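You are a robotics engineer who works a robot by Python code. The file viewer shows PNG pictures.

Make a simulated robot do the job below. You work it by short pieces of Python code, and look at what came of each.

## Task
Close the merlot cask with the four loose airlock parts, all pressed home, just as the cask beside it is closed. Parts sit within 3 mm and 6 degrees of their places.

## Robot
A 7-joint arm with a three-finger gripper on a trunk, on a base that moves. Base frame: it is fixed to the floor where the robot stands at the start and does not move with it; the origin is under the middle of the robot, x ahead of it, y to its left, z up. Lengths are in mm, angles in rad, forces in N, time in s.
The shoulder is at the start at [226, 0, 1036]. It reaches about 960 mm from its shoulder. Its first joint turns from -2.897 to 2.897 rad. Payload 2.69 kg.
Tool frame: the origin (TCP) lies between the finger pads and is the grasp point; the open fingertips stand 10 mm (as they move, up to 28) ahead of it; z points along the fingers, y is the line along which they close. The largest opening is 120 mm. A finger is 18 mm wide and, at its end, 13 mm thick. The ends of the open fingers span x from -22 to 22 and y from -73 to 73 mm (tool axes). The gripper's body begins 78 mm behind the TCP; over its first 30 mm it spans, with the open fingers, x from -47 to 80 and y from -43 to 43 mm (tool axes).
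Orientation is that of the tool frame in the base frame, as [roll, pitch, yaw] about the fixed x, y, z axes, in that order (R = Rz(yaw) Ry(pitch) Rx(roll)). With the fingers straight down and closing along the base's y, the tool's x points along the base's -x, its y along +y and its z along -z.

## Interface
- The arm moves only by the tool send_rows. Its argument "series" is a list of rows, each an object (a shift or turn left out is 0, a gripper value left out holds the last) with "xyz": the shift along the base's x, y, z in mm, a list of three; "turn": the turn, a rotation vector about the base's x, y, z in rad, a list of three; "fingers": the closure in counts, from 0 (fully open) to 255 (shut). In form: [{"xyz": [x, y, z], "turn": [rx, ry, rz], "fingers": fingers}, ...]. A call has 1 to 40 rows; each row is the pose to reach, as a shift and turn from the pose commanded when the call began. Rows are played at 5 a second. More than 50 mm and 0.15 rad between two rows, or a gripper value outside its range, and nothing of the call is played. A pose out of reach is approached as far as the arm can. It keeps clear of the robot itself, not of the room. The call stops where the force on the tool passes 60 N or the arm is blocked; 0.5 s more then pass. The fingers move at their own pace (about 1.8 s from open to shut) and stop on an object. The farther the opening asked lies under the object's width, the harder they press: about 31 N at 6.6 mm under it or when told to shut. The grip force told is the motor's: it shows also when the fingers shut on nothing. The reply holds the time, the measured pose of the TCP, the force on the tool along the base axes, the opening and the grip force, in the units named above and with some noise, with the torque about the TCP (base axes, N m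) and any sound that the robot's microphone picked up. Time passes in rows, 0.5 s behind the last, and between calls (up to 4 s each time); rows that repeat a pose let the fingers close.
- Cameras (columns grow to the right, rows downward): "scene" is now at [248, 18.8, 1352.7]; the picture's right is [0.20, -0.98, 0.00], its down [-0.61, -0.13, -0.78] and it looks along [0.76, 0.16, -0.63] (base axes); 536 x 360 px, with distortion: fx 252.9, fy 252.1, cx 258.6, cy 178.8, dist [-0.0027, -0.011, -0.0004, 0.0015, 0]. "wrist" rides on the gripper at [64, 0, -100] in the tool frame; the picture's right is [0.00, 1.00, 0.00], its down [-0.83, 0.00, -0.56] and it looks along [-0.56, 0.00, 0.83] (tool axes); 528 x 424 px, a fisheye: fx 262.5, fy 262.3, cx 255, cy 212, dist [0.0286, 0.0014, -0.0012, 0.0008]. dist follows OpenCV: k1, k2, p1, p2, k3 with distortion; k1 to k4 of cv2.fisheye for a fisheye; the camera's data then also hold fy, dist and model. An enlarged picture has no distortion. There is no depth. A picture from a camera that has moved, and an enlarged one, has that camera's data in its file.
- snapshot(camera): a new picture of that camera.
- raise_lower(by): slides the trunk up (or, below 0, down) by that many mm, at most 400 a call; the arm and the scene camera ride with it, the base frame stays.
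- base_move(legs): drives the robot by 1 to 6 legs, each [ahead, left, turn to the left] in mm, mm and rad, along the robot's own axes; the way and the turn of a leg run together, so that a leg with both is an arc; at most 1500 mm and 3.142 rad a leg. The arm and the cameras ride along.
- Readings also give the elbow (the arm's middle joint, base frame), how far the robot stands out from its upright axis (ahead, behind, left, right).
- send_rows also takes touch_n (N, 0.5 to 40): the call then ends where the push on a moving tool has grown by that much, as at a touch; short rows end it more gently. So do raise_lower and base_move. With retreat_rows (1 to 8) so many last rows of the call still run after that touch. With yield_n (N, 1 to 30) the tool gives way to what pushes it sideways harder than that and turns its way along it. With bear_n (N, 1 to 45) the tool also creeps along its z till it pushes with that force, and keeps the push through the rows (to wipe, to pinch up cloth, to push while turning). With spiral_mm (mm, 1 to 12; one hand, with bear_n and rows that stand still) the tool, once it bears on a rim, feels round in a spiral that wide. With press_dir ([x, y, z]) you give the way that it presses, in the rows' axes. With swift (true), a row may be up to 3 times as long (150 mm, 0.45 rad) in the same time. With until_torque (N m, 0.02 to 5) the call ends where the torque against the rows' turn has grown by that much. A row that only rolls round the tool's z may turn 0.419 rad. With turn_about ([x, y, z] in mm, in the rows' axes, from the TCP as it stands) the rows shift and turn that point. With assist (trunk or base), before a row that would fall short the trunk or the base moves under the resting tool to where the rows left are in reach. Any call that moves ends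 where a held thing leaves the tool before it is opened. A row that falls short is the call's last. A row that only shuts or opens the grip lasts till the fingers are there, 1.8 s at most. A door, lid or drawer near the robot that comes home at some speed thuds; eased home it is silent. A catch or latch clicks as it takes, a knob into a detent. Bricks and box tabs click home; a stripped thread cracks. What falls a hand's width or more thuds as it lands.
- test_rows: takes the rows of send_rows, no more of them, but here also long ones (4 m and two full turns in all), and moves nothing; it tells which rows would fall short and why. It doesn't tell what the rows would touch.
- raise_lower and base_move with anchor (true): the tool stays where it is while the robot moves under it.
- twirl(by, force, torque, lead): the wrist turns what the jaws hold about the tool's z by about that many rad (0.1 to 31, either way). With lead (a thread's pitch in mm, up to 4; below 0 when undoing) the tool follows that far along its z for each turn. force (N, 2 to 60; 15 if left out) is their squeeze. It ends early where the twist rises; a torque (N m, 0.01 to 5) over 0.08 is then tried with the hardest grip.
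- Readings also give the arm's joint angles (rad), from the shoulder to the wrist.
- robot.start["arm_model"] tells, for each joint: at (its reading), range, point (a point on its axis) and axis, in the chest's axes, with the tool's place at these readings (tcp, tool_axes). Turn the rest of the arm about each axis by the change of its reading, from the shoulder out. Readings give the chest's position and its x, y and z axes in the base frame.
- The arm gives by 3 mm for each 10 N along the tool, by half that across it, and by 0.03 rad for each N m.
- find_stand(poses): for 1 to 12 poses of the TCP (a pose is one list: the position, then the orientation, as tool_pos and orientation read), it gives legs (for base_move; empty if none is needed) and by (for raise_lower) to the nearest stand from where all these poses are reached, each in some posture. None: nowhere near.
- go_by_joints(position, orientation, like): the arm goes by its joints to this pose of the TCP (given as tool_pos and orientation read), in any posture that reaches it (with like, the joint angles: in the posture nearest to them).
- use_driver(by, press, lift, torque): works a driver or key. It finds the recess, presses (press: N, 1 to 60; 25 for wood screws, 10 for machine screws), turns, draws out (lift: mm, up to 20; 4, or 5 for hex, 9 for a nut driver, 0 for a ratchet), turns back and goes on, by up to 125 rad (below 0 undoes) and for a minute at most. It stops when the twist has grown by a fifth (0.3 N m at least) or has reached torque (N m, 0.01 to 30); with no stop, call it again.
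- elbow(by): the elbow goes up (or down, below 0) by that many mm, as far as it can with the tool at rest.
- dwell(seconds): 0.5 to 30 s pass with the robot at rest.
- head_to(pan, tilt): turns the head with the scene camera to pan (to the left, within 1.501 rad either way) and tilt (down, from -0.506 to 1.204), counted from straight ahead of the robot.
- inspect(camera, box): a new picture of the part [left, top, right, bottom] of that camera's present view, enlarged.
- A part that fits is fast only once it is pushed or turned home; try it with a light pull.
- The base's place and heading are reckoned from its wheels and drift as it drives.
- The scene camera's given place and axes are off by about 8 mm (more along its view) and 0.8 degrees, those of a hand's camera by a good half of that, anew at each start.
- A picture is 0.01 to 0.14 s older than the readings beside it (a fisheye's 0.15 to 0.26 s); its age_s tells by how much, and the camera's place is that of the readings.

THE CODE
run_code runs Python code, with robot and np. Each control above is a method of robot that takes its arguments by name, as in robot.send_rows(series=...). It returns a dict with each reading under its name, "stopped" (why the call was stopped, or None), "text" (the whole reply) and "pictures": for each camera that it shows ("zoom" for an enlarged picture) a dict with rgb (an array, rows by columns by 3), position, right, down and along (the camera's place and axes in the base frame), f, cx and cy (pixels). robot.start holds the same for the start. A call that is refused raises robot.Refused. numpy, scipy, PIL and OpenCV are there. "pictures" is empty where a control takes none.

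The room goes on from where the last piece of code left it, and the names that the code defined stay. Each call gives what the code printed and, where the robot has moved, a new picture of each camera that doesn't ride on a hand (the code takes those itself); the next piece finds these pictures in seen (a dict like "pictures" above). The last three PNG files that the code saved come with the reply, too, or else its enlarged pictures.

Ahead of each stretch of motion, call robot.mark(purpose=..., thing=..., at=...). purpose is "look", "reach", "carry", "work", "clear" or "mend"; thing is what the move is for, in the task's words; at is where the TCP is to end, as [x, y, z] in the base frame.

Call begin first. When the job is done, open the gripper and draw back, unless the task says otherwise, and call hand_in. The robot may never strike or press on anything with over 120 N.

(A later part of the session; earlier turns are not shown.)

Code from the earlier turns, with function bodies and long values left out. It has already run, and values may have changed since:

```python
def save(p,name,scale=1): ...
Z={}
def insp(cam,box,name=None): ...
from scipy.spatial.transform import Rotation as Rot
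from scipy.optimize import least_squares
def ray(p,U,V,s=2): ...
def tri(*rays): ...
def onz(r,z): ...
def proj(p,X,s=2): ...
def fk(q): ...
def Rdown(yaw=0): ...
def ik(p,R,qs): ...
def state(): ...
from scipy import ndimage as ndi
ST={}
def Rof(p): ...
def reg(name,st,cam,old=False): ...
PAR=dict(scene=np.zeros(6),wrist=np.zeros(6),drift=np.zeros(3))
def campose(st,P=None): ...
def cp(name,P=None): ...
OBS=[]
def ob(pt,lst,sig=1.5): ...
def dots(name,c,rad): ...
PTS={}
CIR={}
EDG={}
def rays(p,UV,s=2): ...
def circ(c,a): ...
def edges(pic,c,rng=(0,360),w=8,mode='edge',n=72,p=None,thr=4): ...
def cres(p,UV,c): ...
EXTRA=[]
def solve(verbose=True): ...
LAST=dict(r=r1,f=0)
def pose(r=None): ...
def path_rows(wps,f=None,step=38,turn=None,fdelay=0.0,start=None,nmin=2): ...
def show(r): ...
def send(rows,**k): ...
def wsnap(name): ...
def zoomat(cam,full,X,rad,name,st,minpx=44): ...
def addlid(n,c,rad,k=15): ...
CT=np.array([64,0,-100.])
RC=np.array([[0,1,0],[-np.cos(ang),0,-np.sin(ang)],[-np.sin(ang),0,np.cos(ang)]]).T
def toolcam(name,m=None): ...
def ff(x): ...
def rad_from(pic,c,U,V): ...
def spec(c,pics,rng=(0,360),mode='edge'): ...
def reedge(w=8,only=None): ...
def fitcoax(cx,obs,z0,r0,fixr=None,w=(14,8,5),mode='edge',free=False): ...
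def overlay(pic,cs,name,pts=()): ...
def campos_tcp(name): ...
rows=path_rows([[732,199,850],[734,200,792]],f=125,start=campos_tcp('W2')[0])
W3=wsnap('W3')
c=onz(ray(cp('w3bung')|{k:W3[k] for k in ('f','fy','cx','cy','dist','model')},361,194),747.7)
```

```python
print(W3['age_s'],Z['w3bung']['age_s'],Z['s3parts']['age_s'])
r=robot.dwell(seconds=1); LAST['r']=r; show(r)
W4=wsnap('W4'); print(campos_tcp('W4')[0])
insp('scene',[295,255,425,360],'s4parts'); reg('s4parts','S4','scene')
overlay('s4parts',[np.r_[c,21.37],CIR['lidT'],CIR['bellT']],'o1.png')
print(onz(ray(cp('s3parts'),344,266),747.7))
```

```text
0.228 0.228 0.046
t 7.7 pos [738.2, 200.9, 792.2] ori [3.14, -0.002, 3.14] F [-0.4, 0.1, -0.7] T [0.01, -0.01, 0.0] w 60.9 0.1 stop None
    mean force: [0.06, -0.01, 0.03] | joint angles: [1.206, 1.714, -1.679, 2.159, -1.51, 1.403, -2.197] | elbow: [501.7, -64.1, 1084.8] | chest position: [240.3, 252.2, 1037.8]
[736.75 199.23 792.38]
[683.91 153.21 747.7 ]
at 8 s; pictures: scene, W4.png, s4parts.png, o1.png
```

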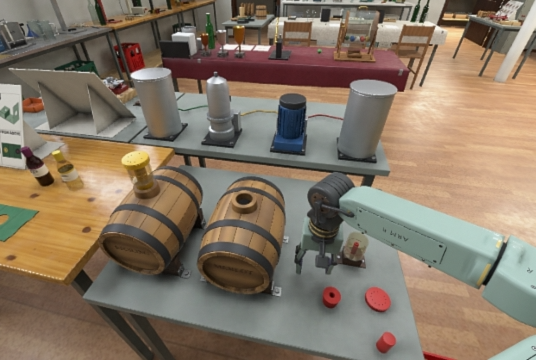

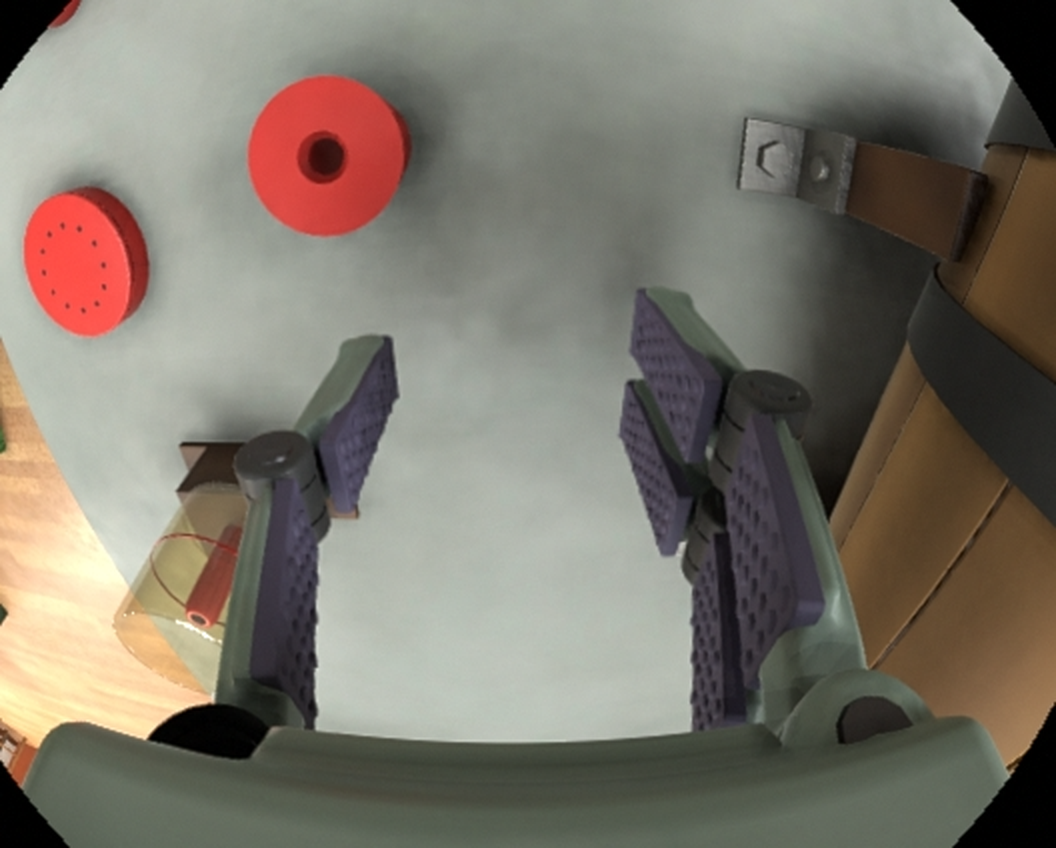

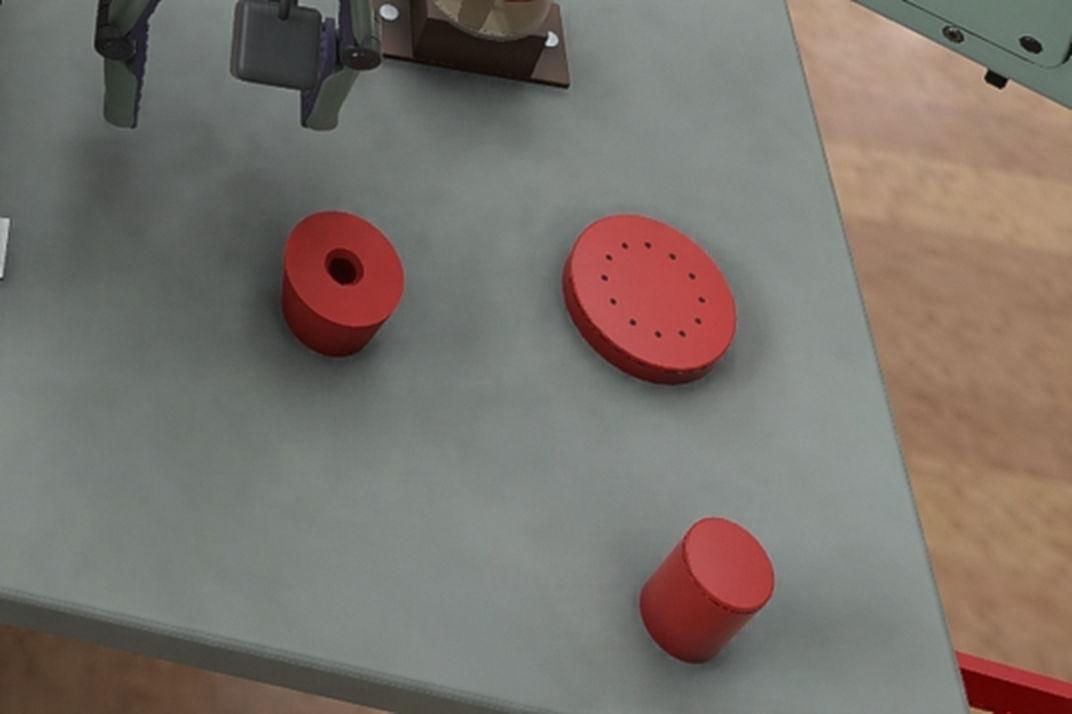

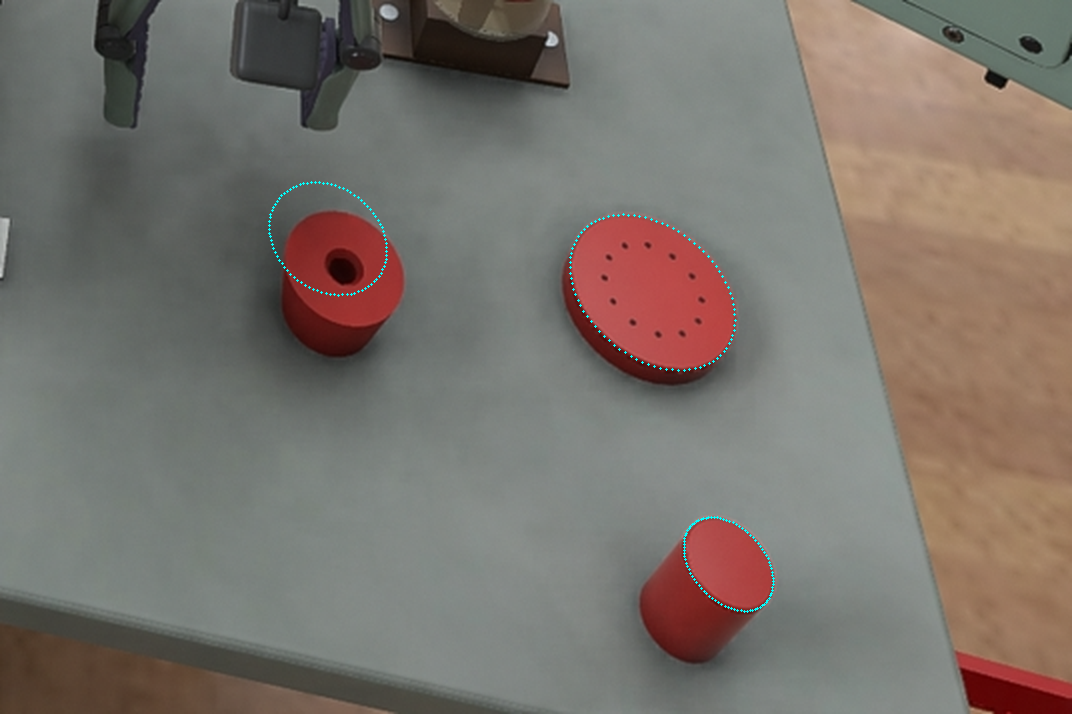

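```python
del ST['W3']; PAR.pop('st_W3',None)
zoomat('wrist',W4,[684,153,748],26,'w4bung','W4')
zoomat('wrist',W4,CIR['lidT'][:3],32,'w4lid','W4')
zoomat('wrist',W4,PTS['tube']-[0,0,10],30,'w4body','W4')
zoomat('wrist',W4,PTS['bolt1'],22,'w4bolt','W4')
print(proj(cp('w4body'),PTS['tube']))
save(Z['w4bung'],'a.png',2);save(Z['w4body'],'b.png',2);save(Z['w4bolt'],'c.png',2)
```

```text
[[585.08 585.07]]
at 8 s; pictures: a.png, b.png, c.png
```

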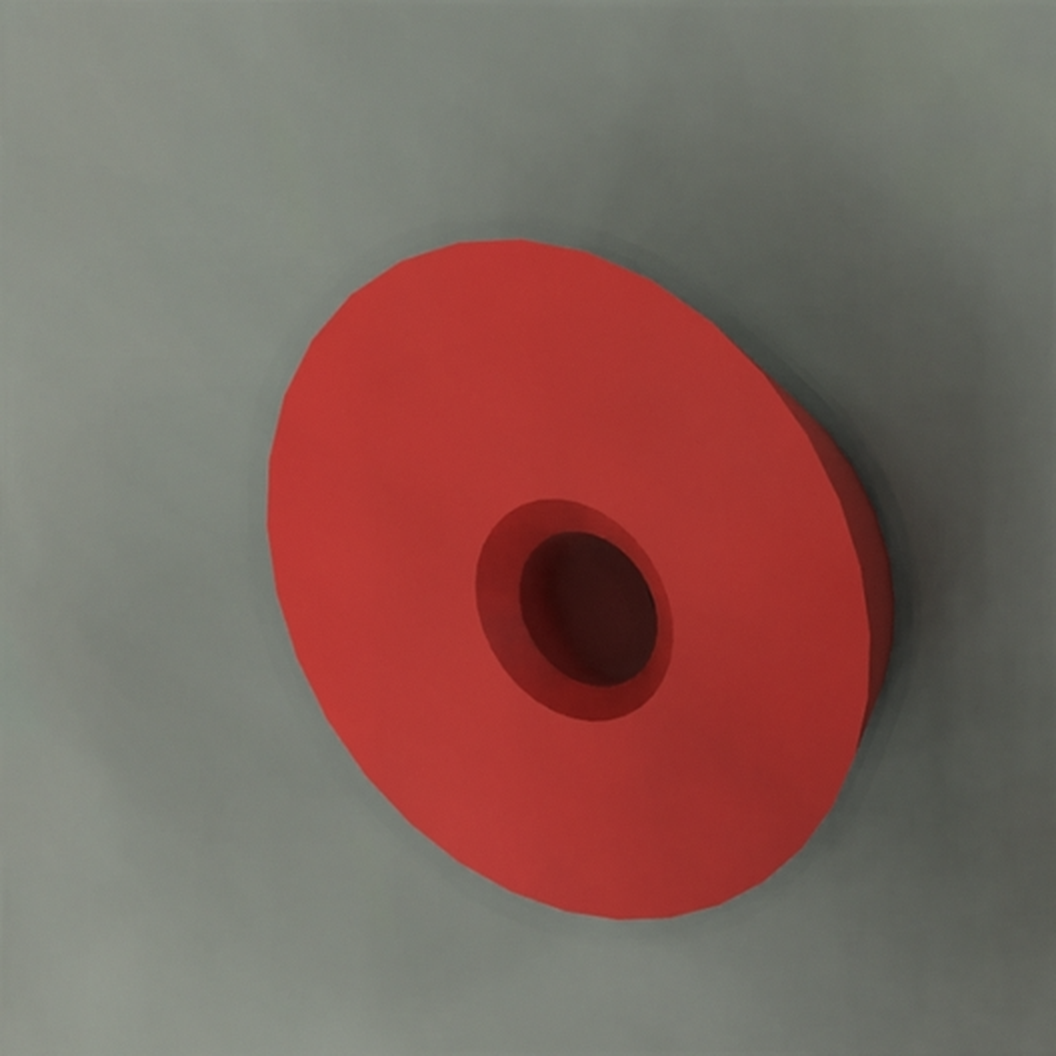

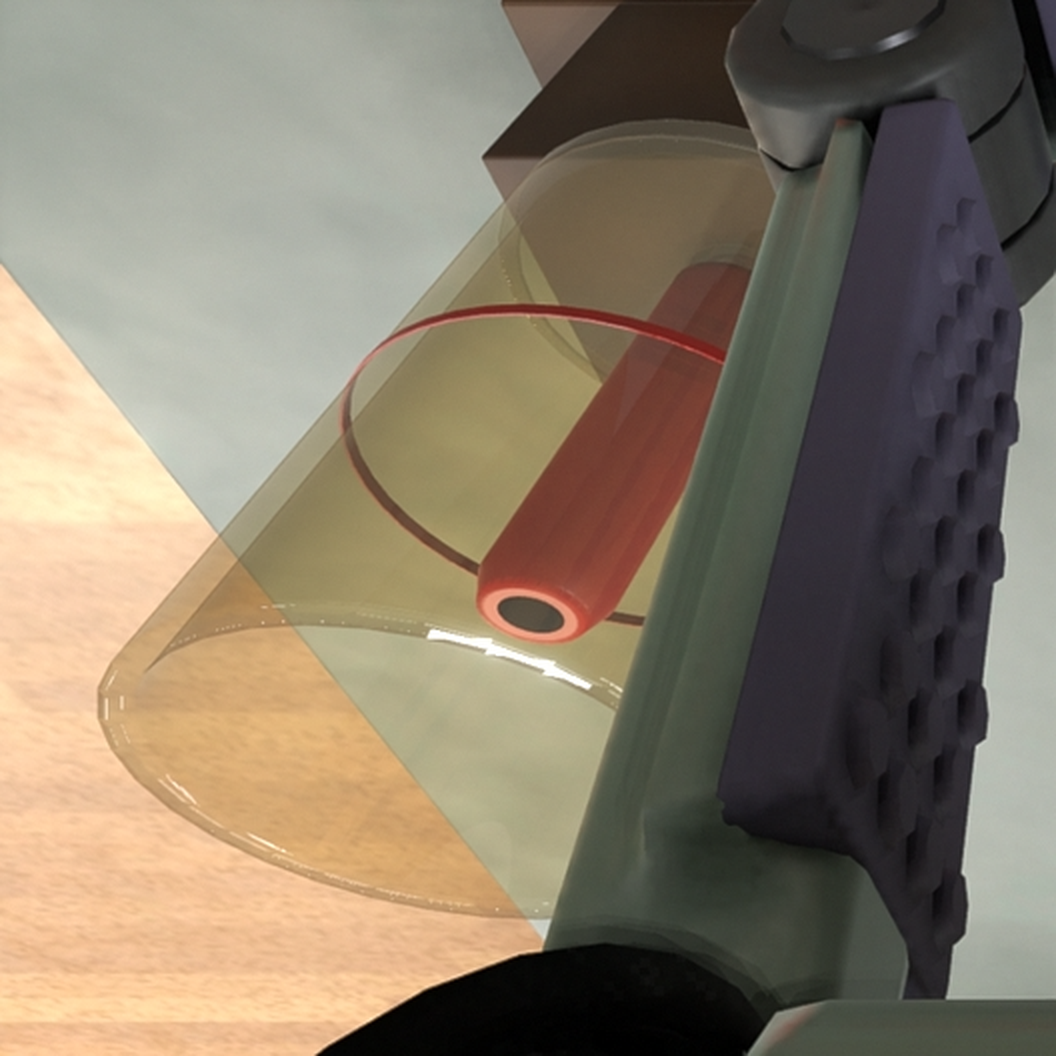

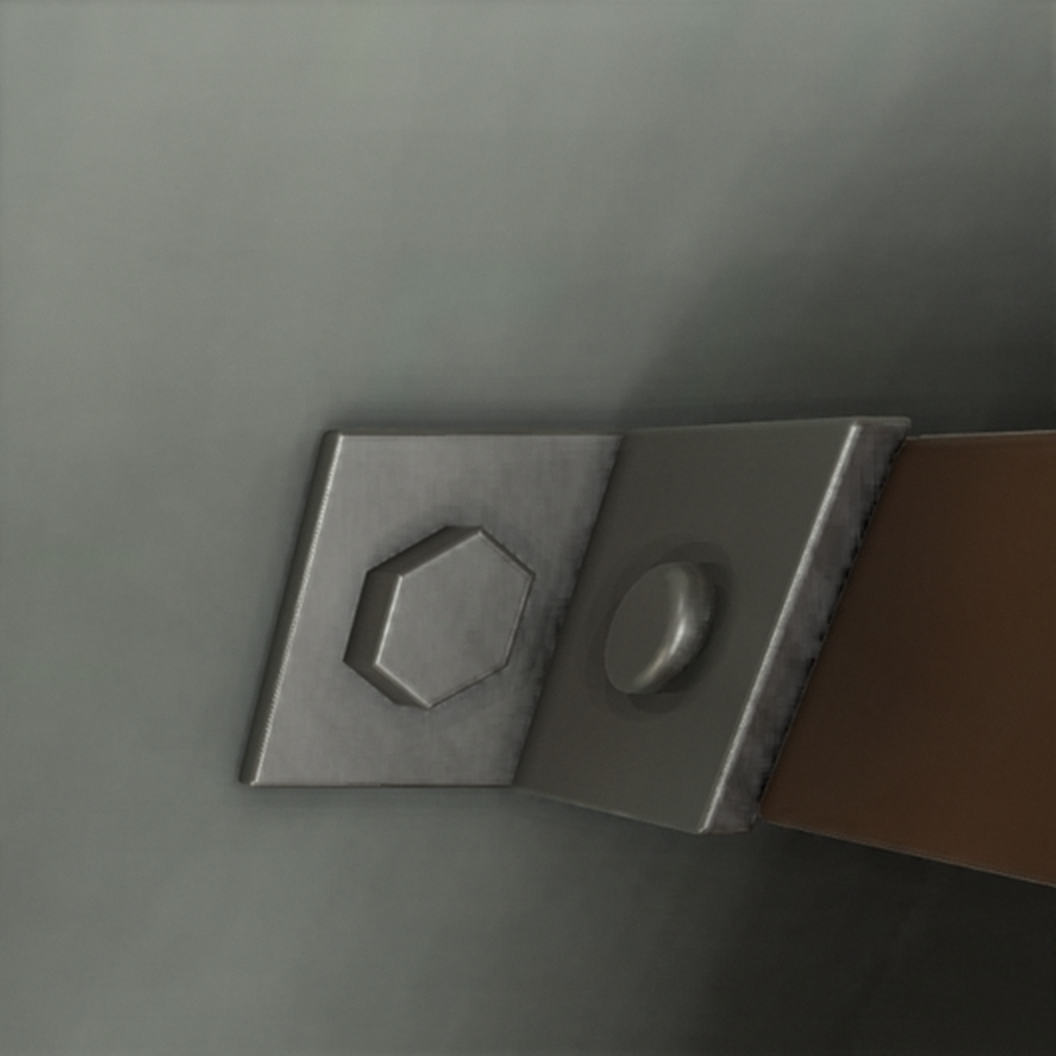

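```python
import inspect as _i
SIG=np.array([1.2,1.2,1.2,2.5,2.5,2.5])
def solve(verbose=True):
    for pt in set(o[0] for o in OBS):
        if pt not in PTS: PTS[pt]=tri(*[ray(cp(o[1]),o[2],o[3]) for o in OBS if o[0]==pt])[0]
    for st in ST: PAR.setdefault('st_'+st,np.zeros(6))
    keys=[('P',k) for k in PAR]+[('X',k) for k in PTS]+[('C',k) for k in CIR if any(e[0]==k for e in EDG)]
    D=dict(P=PAR,X=PTS,C=CIR); x0=np.concatenate([D[a][k] for a,k in keys]); idx={};i=0
    for a,k in keys: n=len(D[a][k]); idx[a,k]=slice(i,i+n); i+=n
    def un(x):
        o=dict(P={},X={},C={})
        for a,k in keys: o[a][k]=x[idx[a,k]]
        return o['P'],o['X'],o['C']
    def f(x,rep=False):
        P,X,C=un(x); cams={n:cp(n,P) for n in set([o[1] for o in OBS]+[e[1] for e in EDG])}; r=[]
        for pt,pic,U,V,sg in OBS:
            e=(proj(cams[pic],X[pt])[0]-[U,V]); r.append(e/sg)
            if rep and np.abs(e).max()>2.5: print('  pt',pt,pic,e)
        for (c,pic),UV in EDG.items():
            e=cres(cams[pic],UV,C[c]); 
            if rep and np.median(np.abs(e))>0.8: print('  cir',c,pic,len(e),'med',np.median(np.abs(e)).round(2),end=';')
            e=np.sign(e)*np.sqrt(2*(np.sqrt(1+(e/0.8)**2)-1))*0.8
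            r.append(e/1.0*np.sqrt(min(1,10/len(e))))
        r.append(P['scene']/[5,5,8,9,9,9]); r.append(P['wrist']/[3,3,4,5,5,5]); r.append(P['drift']/[8,8,8])
        for st in ST: r.append(P['st_'+st]/(SIG if ST[st]['cam']=='wrist' else SIG*0.6))
        for g in EXTRA: r.append(np.atleast_1d(g(P,X,C)))
        return np.concatenate(r)
    x=x0.copy()
    for it in range(6):
        r0=f(x); J=np.stack([(f(x+1e-3*np.eye(len(x))[j])-r0)/1e-3 for j in range(len(x))],1)
        dx=np.linalg.solve(J.T@J+1e-6*np.eye(len(x)),-J.T@r0); al=1
        while (f(x+al*dx)**2).sum()>(r0**2).sum() and al>0.05: al/=2
        x=x+al*dx
        if np.abs(dx).max()<0.05: break
    P,X,C=un(x); PAR.update(P);PTS.update(X);CIR.update(C)
    sd=np.sqrt(np.diag(np.linalg.pinv(J.T@J)))
    if verbose:
        print('\ncost',(f(x,True)**2).sum()/2)
        for a,k in keys:
            if not k.startswith(('ld',)) or k=='ld0': print(k,D[a][k],'+-',sd[idx[a,k]].round(1))
ob('tube',[('w4body',530,613)]); ob('bolt1',[('w4bolt',455,621)])
for i,uv in zip(range(0,12,2),[(627,767),(710,707),(641,565),(472,479),(388,552),(474,696)]):
    print(i,proj(cp('w4lid'),PTS[f'ld{i}']),uv)
g=Z['w4lid']['rgb'].astype(float)[:,:,0]; bg=ndi.median_filter(g,31); d=np.clip(bg-g,0,None); yy,xx=np.mgrid[:528,:528]
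for i,uv in zip(range(0,12,2),[(627,767),(710,707),(641,565),(472,479),(388,552),(474,696)]):
    w=d*(np.hypot(xx-uv[0]/2,yy-uv[1]/2)<13)*(d>20); q=(np.array([(w*xx).sum(),(w*yy).sum()])/w.sum()+.5)*2-.5; print(q,end=' ')
    OBS.append((f'ld{i}','w4lid',q[0],q[1],1.0))
addlid('s4parts',(652,290),62)
import time;t0=time.time(); solve(); print(time.time()-t0)
```

```text
0 [[677.47 764.13]] (627, 767)
2 [[759.3  705.54]] (710, 707)
4 [[694.88 566.17]] (641, 565)
6 [[533.3  483.23]] (472, 479)
8 [[449.99 554.01]] (388, 552)
10 [[529.45 694.85]] (474, 696)
[629.29 768.08] [711.76 708.43] [642.82 566.09] [475.02 480.81] [391.24 553.31] [476.07 697.19] 0 [ 0. -1.] 2 [ 0. -1.] 4 [ 0. -1.] 6 [ 0. -0.] 8 [ 0. -1.] 10 [ 0. -1.] 
cost 59.980561227901454
scene [  7.08  -2.54  -4.03 -12.05   1.88   6.63] +- [1.5 1.5 1.9 1.7 3.2 2.9]
wrist [-0.99 -1.71  4.76  2.78  1.52  1.47] +- [0.4 0.9 1.1 1.9 2.5 3.4]
drift [ 1.95  1.73 -0.43] +- [1.5 1.8 1.8]
st_S0 [-0.1  -0.12  0.07  0.11 -0.2  -0.23] +- [0.7 0.7 0.6 1.1 1.1 1.3]
st_W0 [ 0.33  0.37 -0.22  0.44  0.23 -0.02] +- [1.  1.  0.9 1.5 1.7 1.8]
st_S1 [ 0.24  0.06  0.12 -0.06  0.62  0.22] +- [0.6 0.6 0.6 1.  1.  1.3]
st_W1 [-0.12 -0.03 -0.34  0.61 -1.39  0.75] +- [0.9 0.9 0.8 1.6 1.7 1.4]
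st_W2 [ 0.04 -1.13  1.47 -0.27  1.79 -1.26] +- [0.7 0.7 0.7 1.4 1.5 1.4]
st_S3 [0. 0. 0. 0. 0. 0.] +- [0.7 0.7 0.7 1.5 1.5 1.5]
st_S4 [-0.04  0.01 -0.04  0.07  0.18 -0.02] +- [0.7 0.7 0.7 1.2 1.2 1.4]
st_W4 [ 0.01  1.61 -0.56 -0.27  0.07  0.41] +- [0.8 0.8 1.  1.8 2.  1.5]
ld0 [725.16  35.49 731.75] +- [1.3 1.1 2. ]
bolt2 [849.5  284.18 726.13] +- [1.9 1.5 2.5]
tube [815.54  93.02 796.56] +- [1.4 1.2 1.8]
screwL [815.59 126.04 723.51] +- [1.4 1.2 2.1]
screwR [815.65  60.13 723.73] +- [1.5 1.2 2.1]
bolt1 [681.22 283.85 726.63] +- [1.2 1.1 2.1]
bungT [733.19 198.33 752.3   21.16] +- [1.2 1.  1.9 0.1]
bungH [733.29 198.32 752.45   6.87] +- [1.2 1.  1.9 0. ]
holeI [764.88 383.09 954.82  19.65] +- [1.5 1.4 1.5 0.1]
holeO [764.86 383.24 954.78  28.8 ] +- [1.5 1.4 1.5 0.1]
bellT [603.19  39.54 768.    12.89] +- [1.1 0.9 1.9 0.1]
lidT [708.21  36.24 731.06  28.82] +- [1.2 1.  2.  0.1]
6.776700735092163
at 8 s; pictures: none, as the robot has not moved
```

```python
def tcp_of(st):
    pos,R=campose(st); m=PAR['wrist']; Rtool=R@(RC@Rot.from_rotvec(m[3:]/1000).as_matrix()).T
    return pos-Rtool@(CT+RC@m[:3]),Rtool
def fitcirc(pics,c0,fixr=None,fixz=None,w=(40,16,8,5),mode='edge',cams=None):
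    c=np.array(c0,float)
    for ww in w:
        cam={p:(cams[p] if cams else cp(p)) for p,_ in pics}
        E=[(p,edges(p,c,rng,ww,mode,n=60,p=cam[p])) for p,rng in pics]
        def mk(x): return np.r_[x[:2],x[2] if fixz is None else fixz,x[3] if fixr is None else fixr]
        x0=c.copy()
        def f(x): return np.concatenate([cres(cam[p],e,mk(x)) for p,e in E if len(e)]+[(x-x0)*0.01])
        s=least_squares(f,x0,loss='soft_l1',f_scale=0.8); c=mk(s.x)
    return c,float(np.median(np.abs(s.fun)).round(2)),[len(e) for _,e in E]
c0=np.r_[onz(ray(cp('w4bung'),574,612),752.3),21.16]
print(fitcirc([('w4bung',(0,360))],c0,fixr=21.16,w=(16,8,5)))
print(fitcirc([('s4parts',(0,360))],c0,fixr=21.16,fixz=752.3,w=(16,8,5)))
B=fitcirc([('w4bung',(0,360)),('s4parts',(0,360))],c0,w=(16,8,5)); print(B)
T,Rtl=tcp_of('W4'); print(T,Rot.from_matrix(Rtl@Rdown().T).as_rotvec()*1000)
```

```text
(array([682.81, 152.31, 752.39,  21.16]), 0.33, [60])
(array([682.85, 152.4 , 752.3 ,  21.16]), 0.15, [60])
(array([682.81, 152.34, 752.45,  21.15]), 0.26, [60, 60])
[736.75 200.84 791.81] [-1.03  3.59  5.22]
at 8 s; pictures: none, as the robot has not moved
```

```python
robot.mark(purpose='reach',thing='bung (airlock part)',at=[683,152,766])
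rows=path_rows([[684.5,153.8,793],[682.8,152.3,765.8]],start=T,step=24,turn=[0.001,-0.0036,-0.004])
for x in rows: print(x['xyz'],end='')
send(rows)
```

```text
[-8.06, -7.26, 0.18][-20.95, -18.87, 0.48][-36.26, -32.65, 0.83][-50.01, -45.02, -1.15][-53.26, -47.94, -15.22][-53.95, -48.54, -26.01]t 9.2 pos [684.2, 153.9, 763.5] ori [-3.141, 0.001, -3.141] F [0.1, -0.1, 0.4] T [0.05, 0.0, 0.02] w 60.9 0.2 stop None
    joint angles: [1.415, 1.698, -1.749, 2.297, -1.593, 1.353, -2.262] | elbow: [432.7, -94.6, 1076.4] | joints allow a turn about the tool's z of: [5.236, -0.698] | chest position: [240.4, 252.1, 1037.8]
at 9 s; pictures: scene
```

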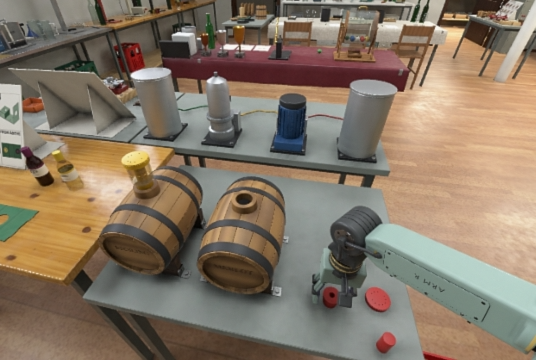

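```python
W5=wsnap('W5'); print(campos_tcp('W5')[0])
zoomat('wrist',W5,[682.8,152.3,745],32,'w5bung','W5')
def intool(name,c0,fixr,rng=(0,360),w=(40,16,8,5),mode='edge',fixz=None):
    # circle square to the tool's z, in a frame x ahead,y left,z up at the TCP
    p=toolcam(name); Rd=Rdown()
    for k in('position','right','down','along'): p[k]=Rd@p[k]
    return fitcirc([(name,rng)],np.r_[c0,fixr],fixr=fixr,fixz=fixz,w=w,cams={name:p},mode=mode)
print(intool('w5bung',[0,0,-13.4],21.16))
```

```text
[683.25 154.33 763.07]
(array([  0.59,  -1.36, -16.78,  21.16]), 0.23, [60])
at 9 s; pictures: W5.png, w5bung.png
```

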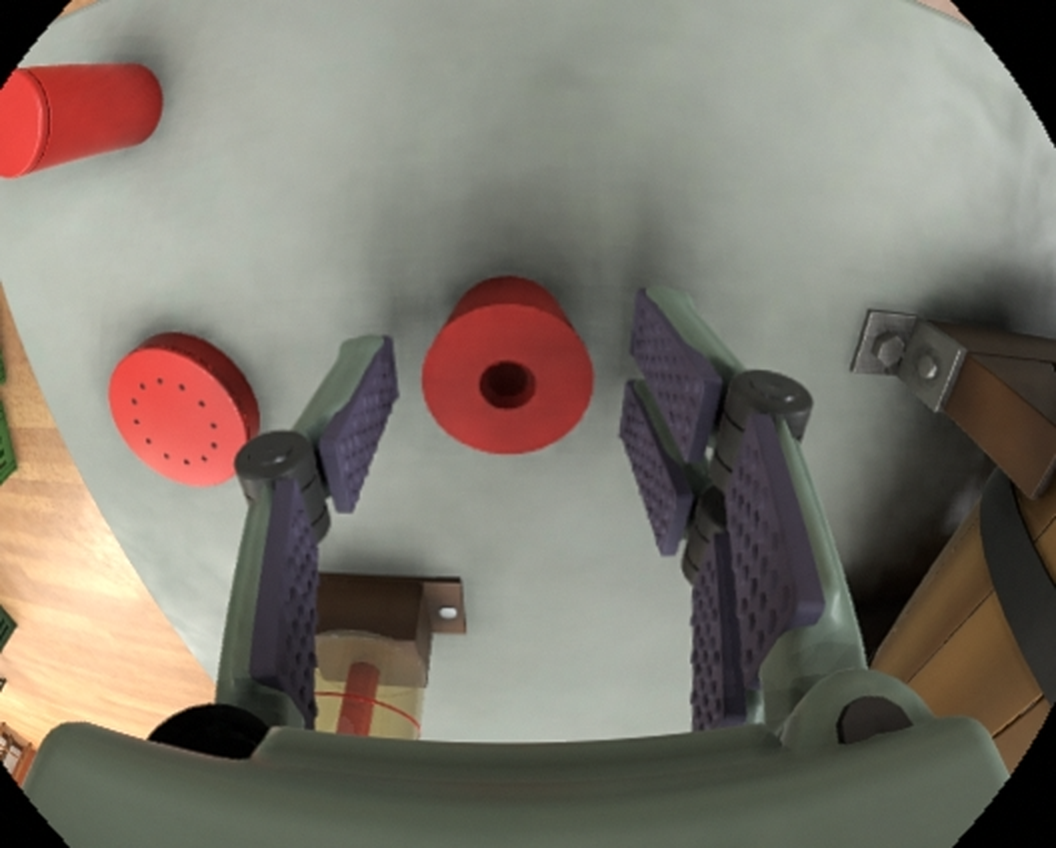

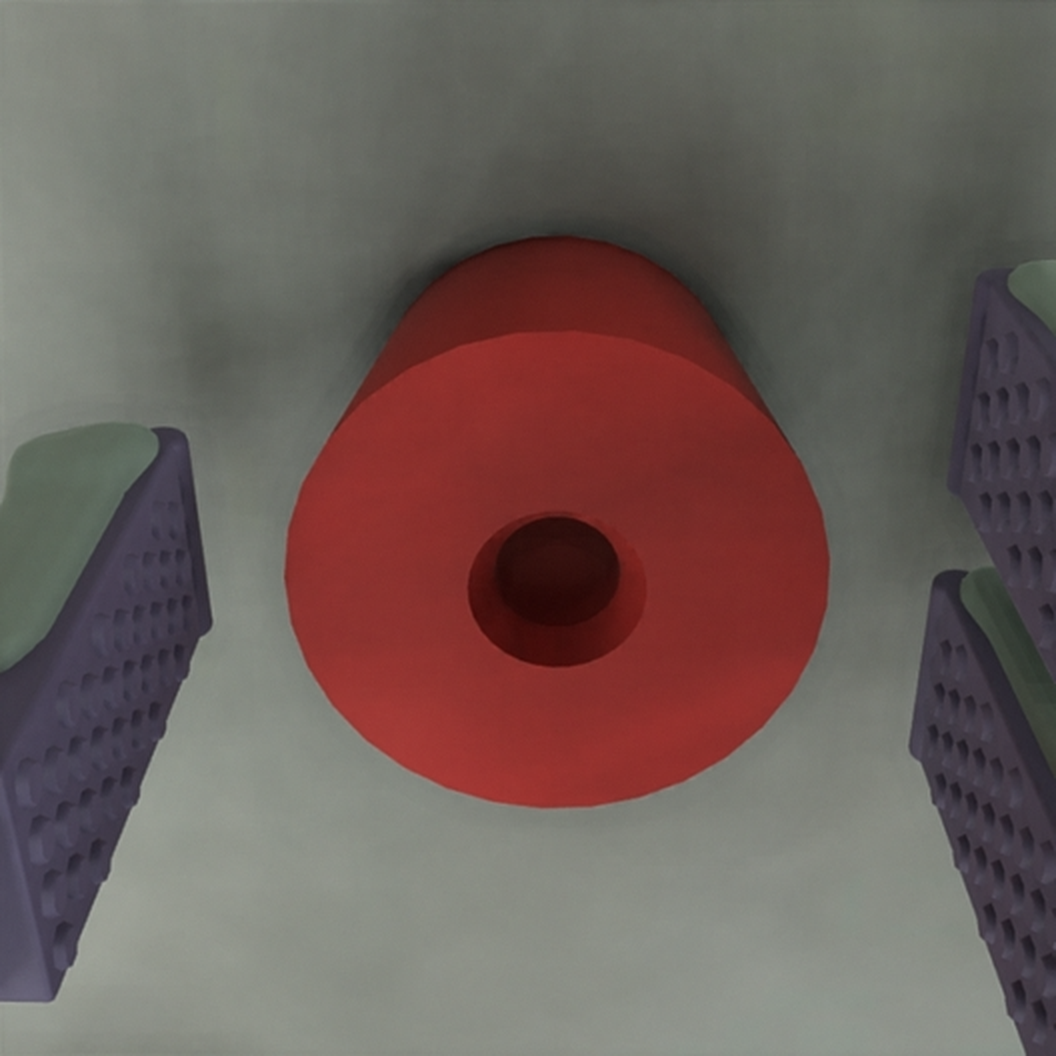

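```python
def settle():
    r=robot.dwell(seconds=0.5); LAST['r']=r; show(r); return r
settle()
del ST['W5']
W5=wsnap('W5'); print(campos_tcp('W5')[0])
zoomat('wrist',W5,[682.8,152.3,745],32,'w5bung','W5')
print(intool('w5bung',[0,-1,-14],21.16))
```

```text
t 9.7 pos [683.5, 153.5, 764.9] ori [-3.141, 0.001, -3.141] F [0.3, -0.3, -0.5] T [-0.01, 0.05, -0.01] w 60.9 0.0 stop None
    mean force: [-0.01, 0.22, 0.06] | joint angles: [1.415, 1.698, -1.747, 2.297, -1.593, 1.354, -2.262] | elbow: [432.7, -94.6, 1076.4] | chest position: [240.3, 252.2, 1037.8]
[683.19 154.51 763.6 ]
(array([  0.65,  -1.39, -11.68,  21.16]), 0.3, [60])
at 10 s; pictures: scene, W5.png, w5bung.png
```

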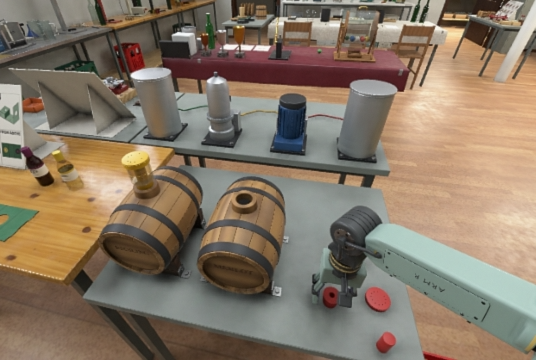

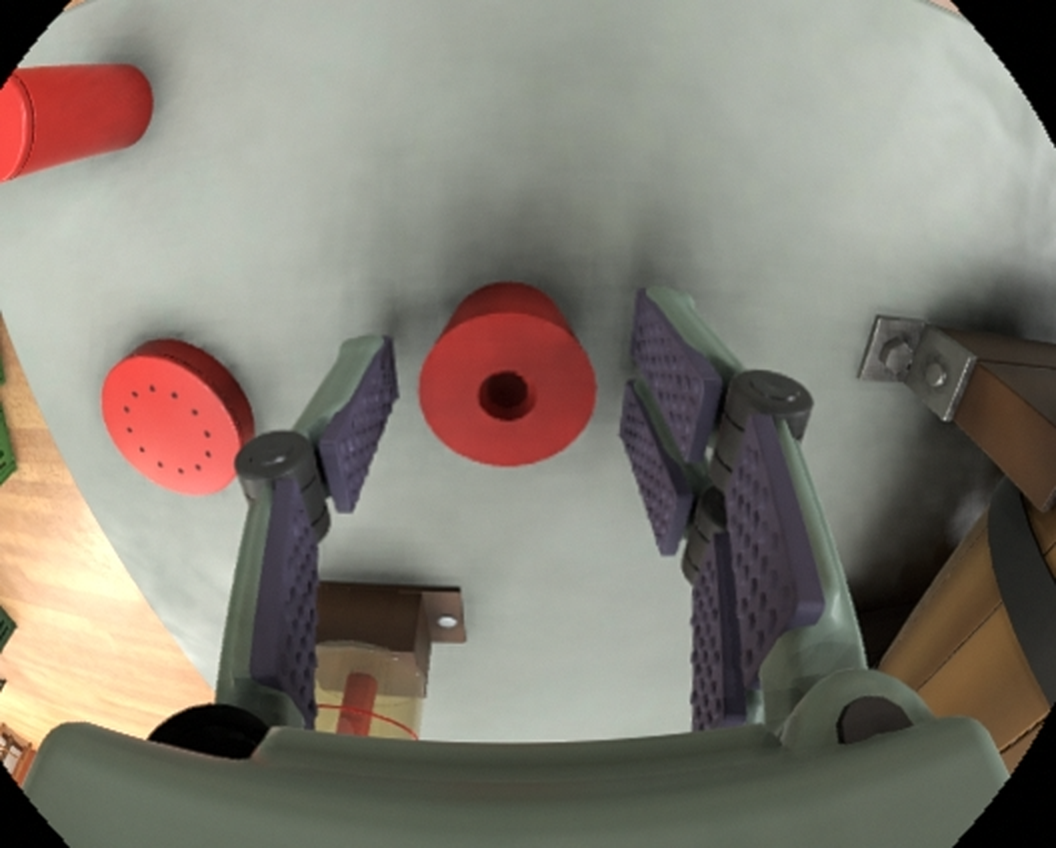

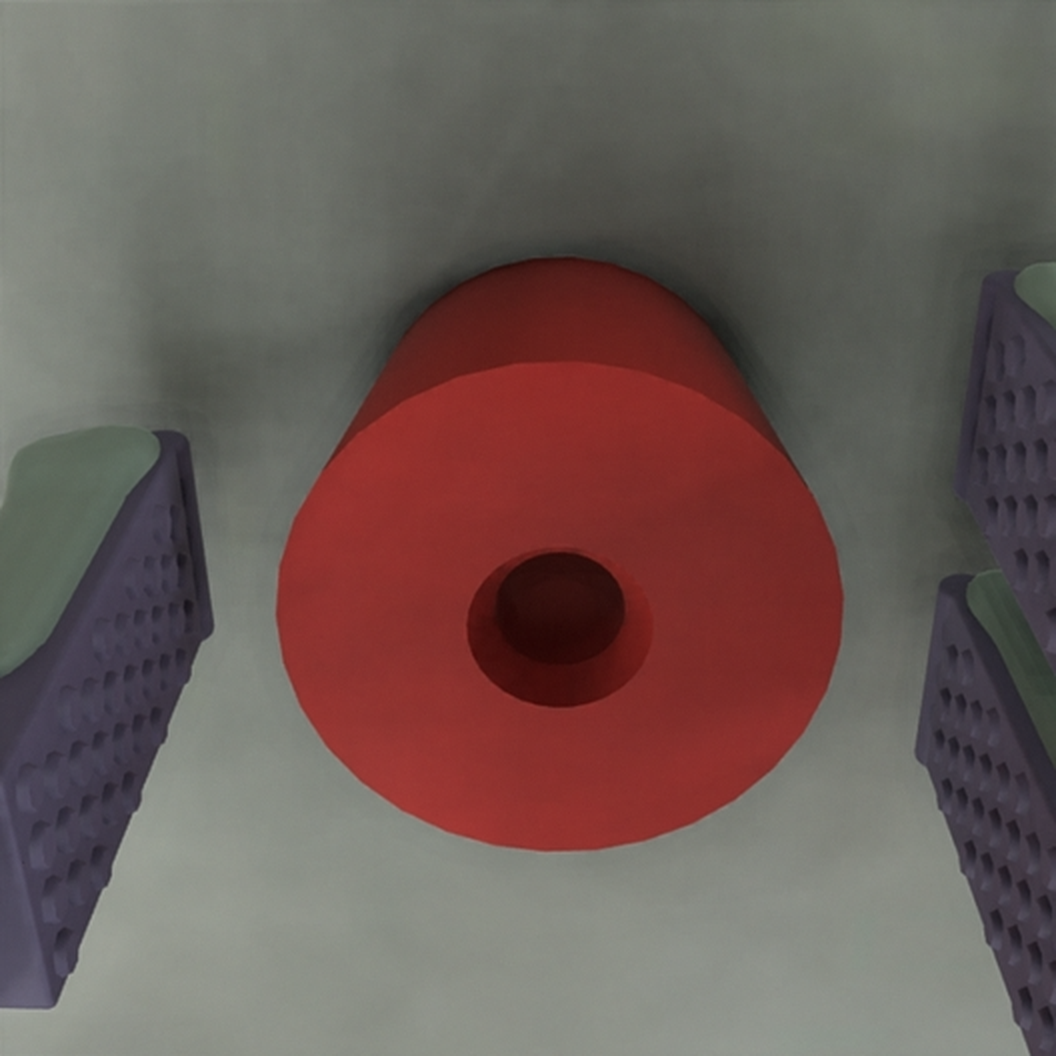

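```python
zoomat('wrist',W5,CIR['lidT'][:3],30,'w5lid','W5')
zoomat('wrist',W5,PTS['bolt1'],18,'w5bolt','W5')
zoomat('wrist',W5,PTS['screwL'],18,'w5screw','W5')
print(proj(cp('w5bolt'),PTS['bolt1']),proj(cp('w5screw'),PTS['screwL']),proj(cp('w5lid'),[PTS[f'ld{i}'] for i in range(0,12,2)]))
rows=[dict(xyz=[0.6,-1.3,1.7],fingers=150),dict(xyz=[0.6,-1.3,1.7],fingers=200)]
send(rows)
```

```text
[[494.97 600.57]] [[584.03 545.38]] [[665.53 694.81]
 [780.72 636.9 ]
 [726.84 499.06]
 [538.83 416.76]
 [419.38 486.72]
 [491.88 626.11]]
t 10.7 pos [683.3, 152.9, 766.6] ori [-3.141, 0.001, -3.141] F [0.8, 0.0, -0.8] T [0.02, 0.0, 0.02] w 40.9 31.4 stop None
    joint angles: [1.417, 1.7, -1.744, 2.295, -1.59, 1.354, -2.267] | elbow: [431.6, -98.1, 1078.7] | joints allow a turn about the tool's z of: [5.236, -0.698] | chest position: [240.3, 252.2, 1037.8]
at 11 s; pictures: scene, w5lid.png, w5bolt.png, w5screw.png
```

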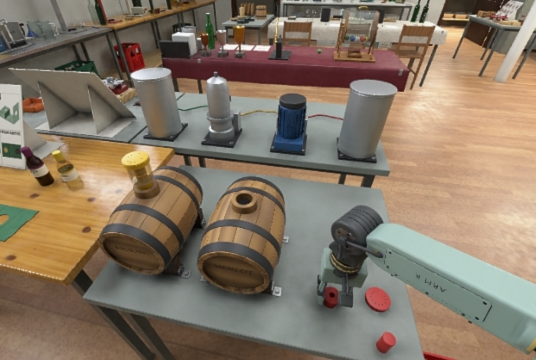

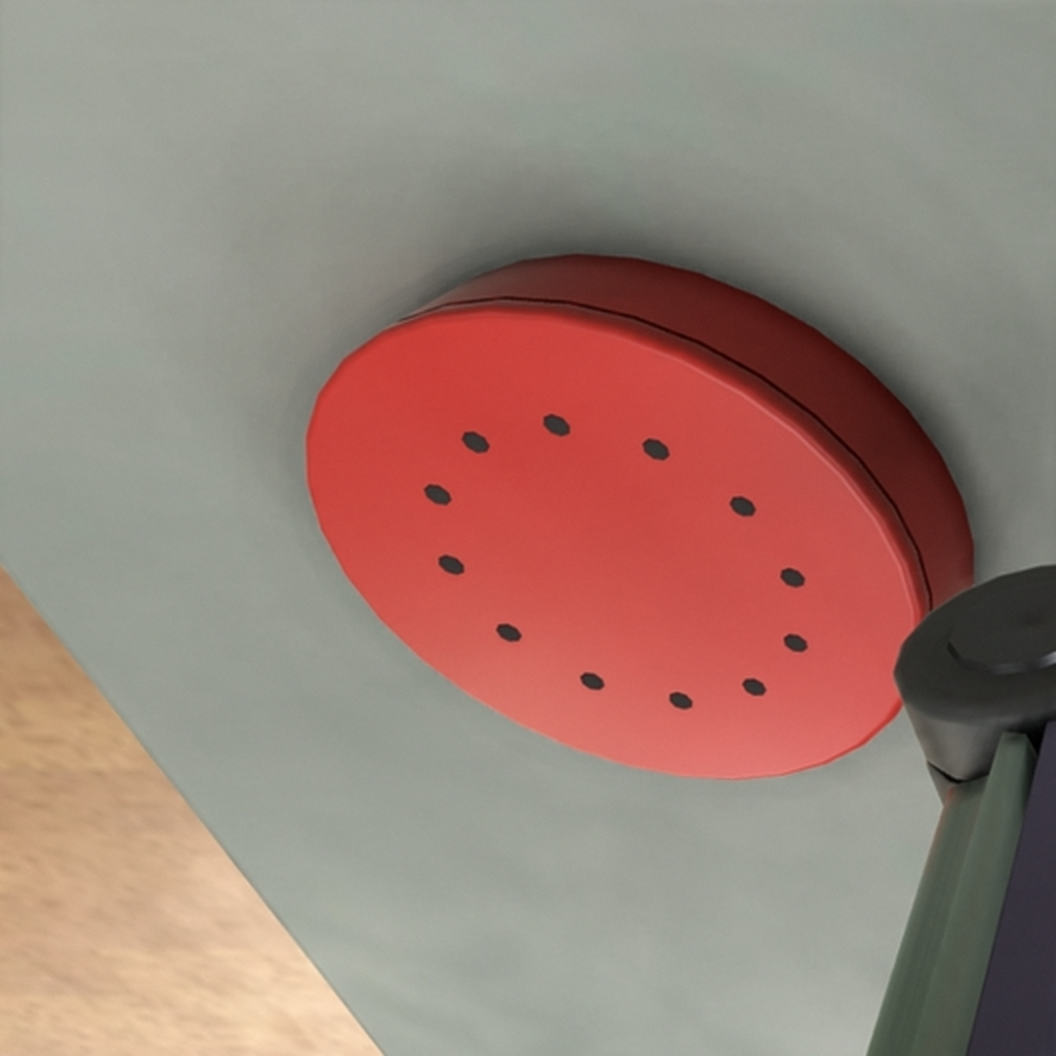

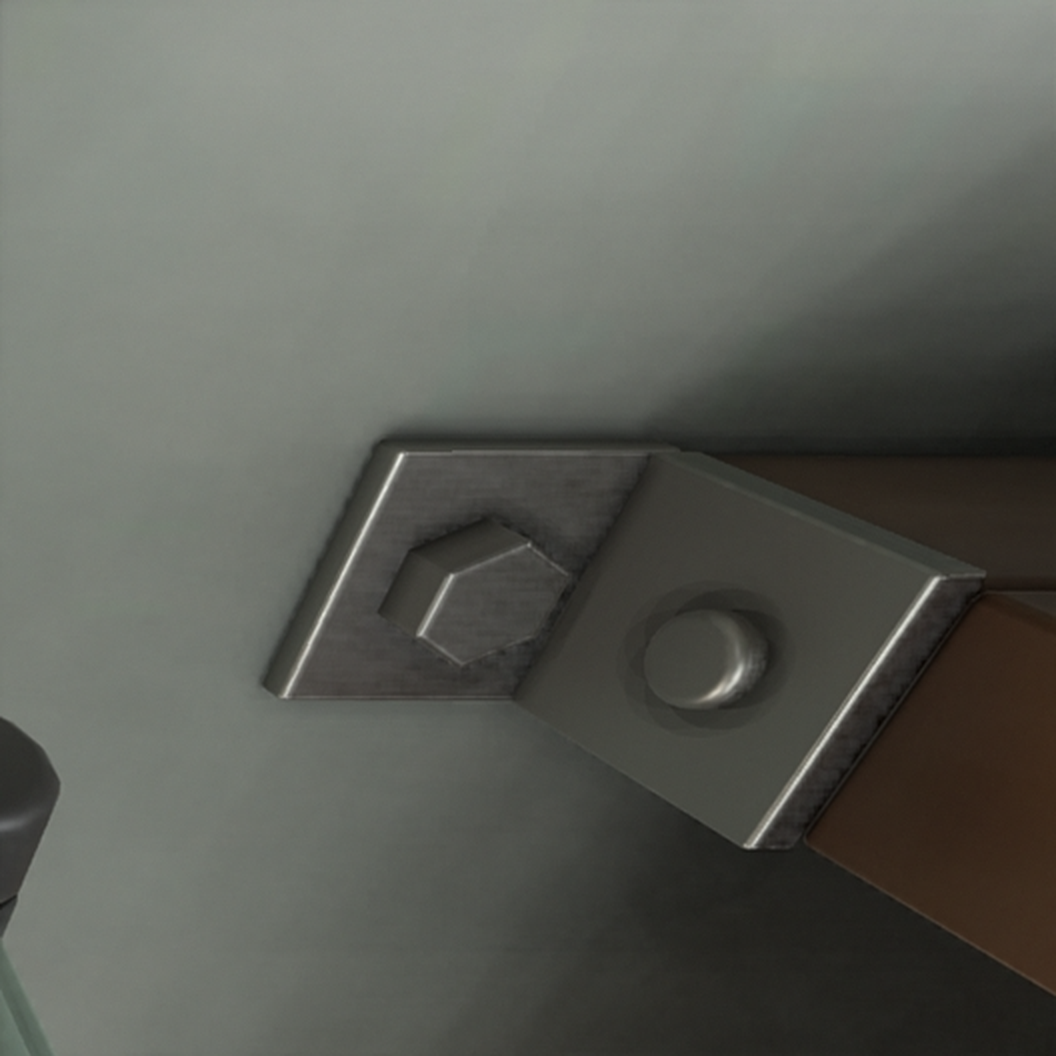

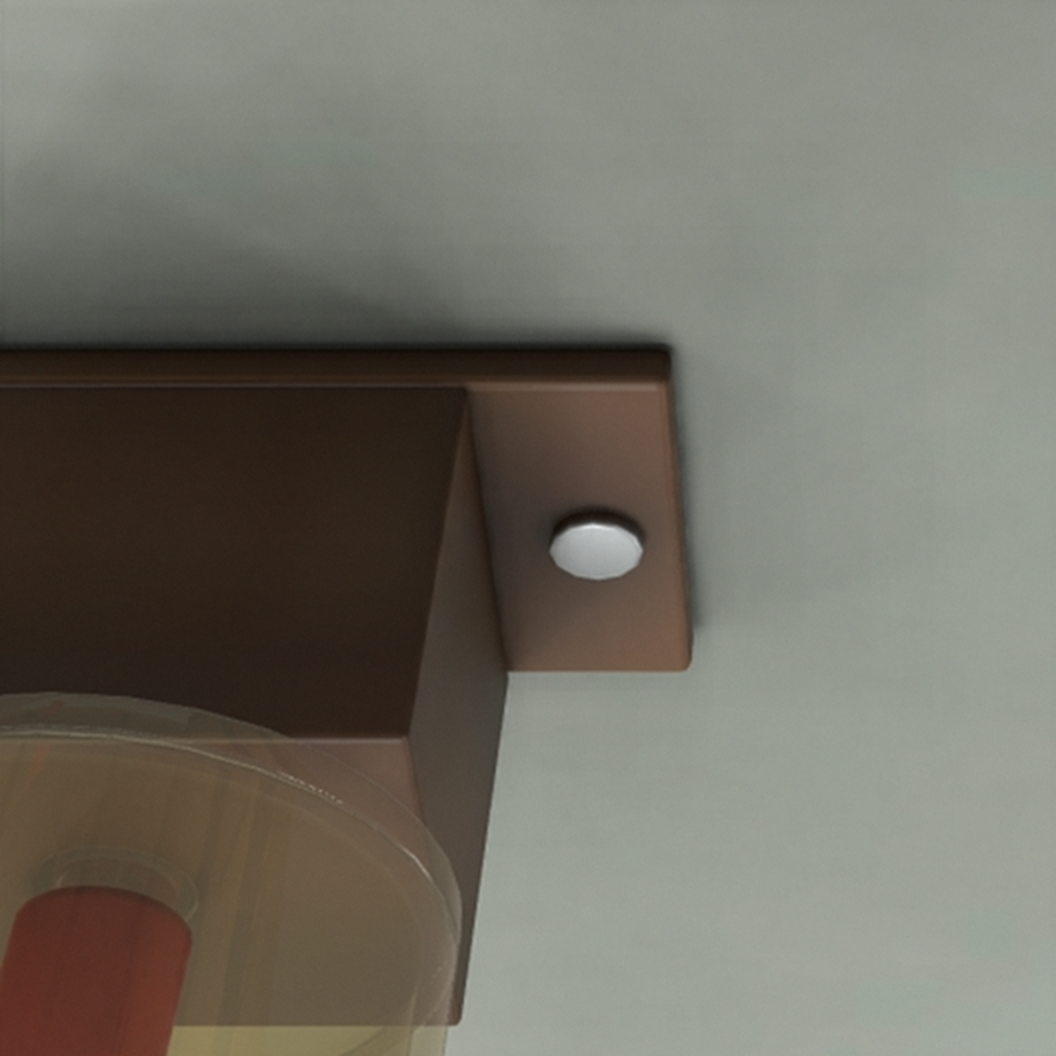

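```python
def adddots(n,uvs,k=31,rr=13):
    g=Z[n]['rgb'].astype(float)[:,:,0]; bg=ndi.median_filter(g,k); d=np.clip(bg-g,0,None); yy,xx=np.mgrid[:g.shape[0],:g.shape[1]]
    for i,uv in zip(range(0,12,2),uvs):
        w=d*(np.hypot(xx-uv[0]/2,yy-uv[1]/2)<rr)*(d>20); q=(np.array([(w*xx).sum(),(w*yy).sum()])/w.sum()+.5)*2-.5
        OBS.append((f'ld{i}',n,q[0],q[1],1.0))
adddots('w5lid',[(681,701),(796,643),(743,506),(556,425),(438,494),(509,633)])
ob('bolt1',[('w5bolt',497,605)],2); ob('screwL',[('w5screw',597,550)],2)
CIR['bung2']=B[0].copy()
EDG['bung2','w4bung']=edges('w4bung',B[0],w=6,n=40); EDG['bung2','s4parts']=edges('s4parts',B[0],w=6,n=40)
c5=fitcirc([('w5bung',(0,360))],B[0],fixr=21.16)[0]; EDG['bung2','w5bung']=edges('w5bung',c5,w=6,n=40)
# W2 was taken while the arm still moved: let its place slide along the way it came
d2=np.array([700,180,950.])-[602.7,76.8,1112.9]; d2/=np.linalg.norm(d2); pos2=ST['W2']['pos'].copy()
PAR['lag2']=np.zeros(1)
_campose=campose
def campose(st,P=None):
    P=P or PAR; pos,R=_campose(st,P)
    if st=='W2': pos=pos-d2*P['lag2'][0]
    return pos,R
EXTRA.append(lambda P,X,C:(P['lag2']-4)/6)
solve()
```

```text
cost 62.74293276180558
scene [  7.21  -2.64  -4.35 -11.44   1.51   6.84] +- [1.4 1.5 1.8 1.7 3.2 2.8]
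wrist [-0.97 -1.63  4.79  2.4   1.73  1.69] +- [0.4 0.9 1.1 1.7 2.4 3.4]
drift [ 1.88  1.37 -0.19] +- [1.5 1.7 1.7]
st_S0 [-0.1  -0.07  0.01  0.11 -0.18 -0.24] +- [0.7 0.7 0.6 1.1 1.1 1.3]
st_W0 [ 0.31  0.24 -0.03  0.55  0.17  0.17] +- [0.9 0.9 0.9 1.4 1.6 1.7]
st_S1 [ 0.17  0.07  0.22 -0.11  0.64  0.38] +- [0.6 0.6 0.6 1.  1.  1.2]
st_W1 [-0.18 -0.16 -0.04  0.65 -1.49  1.15] +- [0.8 0.8 0.9 1.5 1.6 1.3]
st_W2 [ 0.97 -0.21  0.24 -0.05  1.64 -0.81] +- [0.8 0.8 1.  1.3 1.4 1.2]
st_S3 [0. 0. 0. 0. 0. 0.] +- [0.7 0.7 0.7 1.5 1.5 1.5]
st_S4 [ 0.02 -0.04 -0.08  0.14  0.13 -0.16] +- [0.6 0.6 0.7 1.2 1.2 1.2]
st_W4 [ 0.15  1.68 -0.38 -0.1  -0.06  0.86] +- [0.7 0.7 0.8 1.5 1.9 1.3]
lag2 [2.01] +- [1.3]
st_W5 [-0.73 -0.53  0.59 -0.46  0.35 -1.51] +- [0.7 0.6 0.8 1.5 1.9 1.4]
ld0 [725.55  35.58 731.81] +- [1.1 1.  1.7]
bolt2 [849.87 284.47 726.39] +- [1.7 1.4 2.3]
tube [815.94  93.15 796.74] +- [1.2 1.1 1.6]
screwL [815.9  126.21 723.84] +- [1.3 1.1 1.8]
screwR [816.1   60.27 723.84] +- [1.4 1.1 1.9]
bolt1 [681.49 284.13 726.69] +- [1.1 1.  1.7]
bungT [733.51 198.52 752.48  21.18] +- [1.1 0.9 1.7 0.1]
bungH [733.61 198.51 752.62   6.88] +- [1.1 0.9 1.7 0. ]
holeI [765.04 383.3  955.24  19.67] +- [1.4 1.3 1.4 0.1]
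holeO [765.02 383.44 955.2   28.83] +- [1.4 1.3 1.4 0.1]
bellT [603.48  39.58 768.04  12.9 ] +- [1.  0.8 1.6 0.1]
lidT [708.6   36.33 731.13  28.84] +- [1.1 0.9 1.7 0.1]
bung2 [683.12 152.51 752.68  21.14] +- [1.  0.8 1.6 0.1]
at 11 s; pictures: none, as the robot has not moved
```

```python
robot.mark(purpose='carry',thing='bung to the merlot cask',at=[765,383,987])
rows=path_rows([[686,158,830],[712,225,1030],[765,383,1048]],step=46)
print(len(rows),robot.test_rows(series=rows)['text'])
send(rows); settle()
W6=wsnap('W6'); print(campos_tcp('W6')[0])
zoomat('wrist',W6,[765,383,985],42,'w6','W6')
print(intool('w6',[0,0,-13.4],21.16,rng=(0,360),w=(24,12,6)))
```

```text
13 every row is in reach
t 13.8 pos [762.5, 381.5, 1048.6] ori [-3.139, 0.001, -3.141] F [-0.5, 0.4, -0.4] T [0.01, -0.03, 0.02] w 40.9 30.5 stop None
    joint angles: [0.721, 2.002, -1.246, 1.787, -1.073, 1.766, -1.946] | elbow: [605.1, 65.3, 1200.6] | joints allow a turn about the tool's z of: [4.887, -1.047] | chest position: [240.8, 251.5, 1037.1]
t 14.3 pos [762.3, 381.3, 1048.6] ori [-3.141, 0.001, -3.141] F [0.7, 0.1, -0.2] T [0.01, 0.0, 0.0] w 40.9 30.8 stop None
    mean force: [-0.07, -0.48, -0.52] | joint angles: [0.721, 2.002, -1.244, 1.789, -1.072, 1.765, -1.948] | elbow: [604.2, 66.0, 1200.8] | chest position: [240.8, 251.6, 1037.1]
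[ 761.26  380.92 1048.41]
(array([  0.39,   0.23, -12.87,  21.16]), 0.48, [56])
at 14 s; pictures: scene, W6.png, w6.png
```

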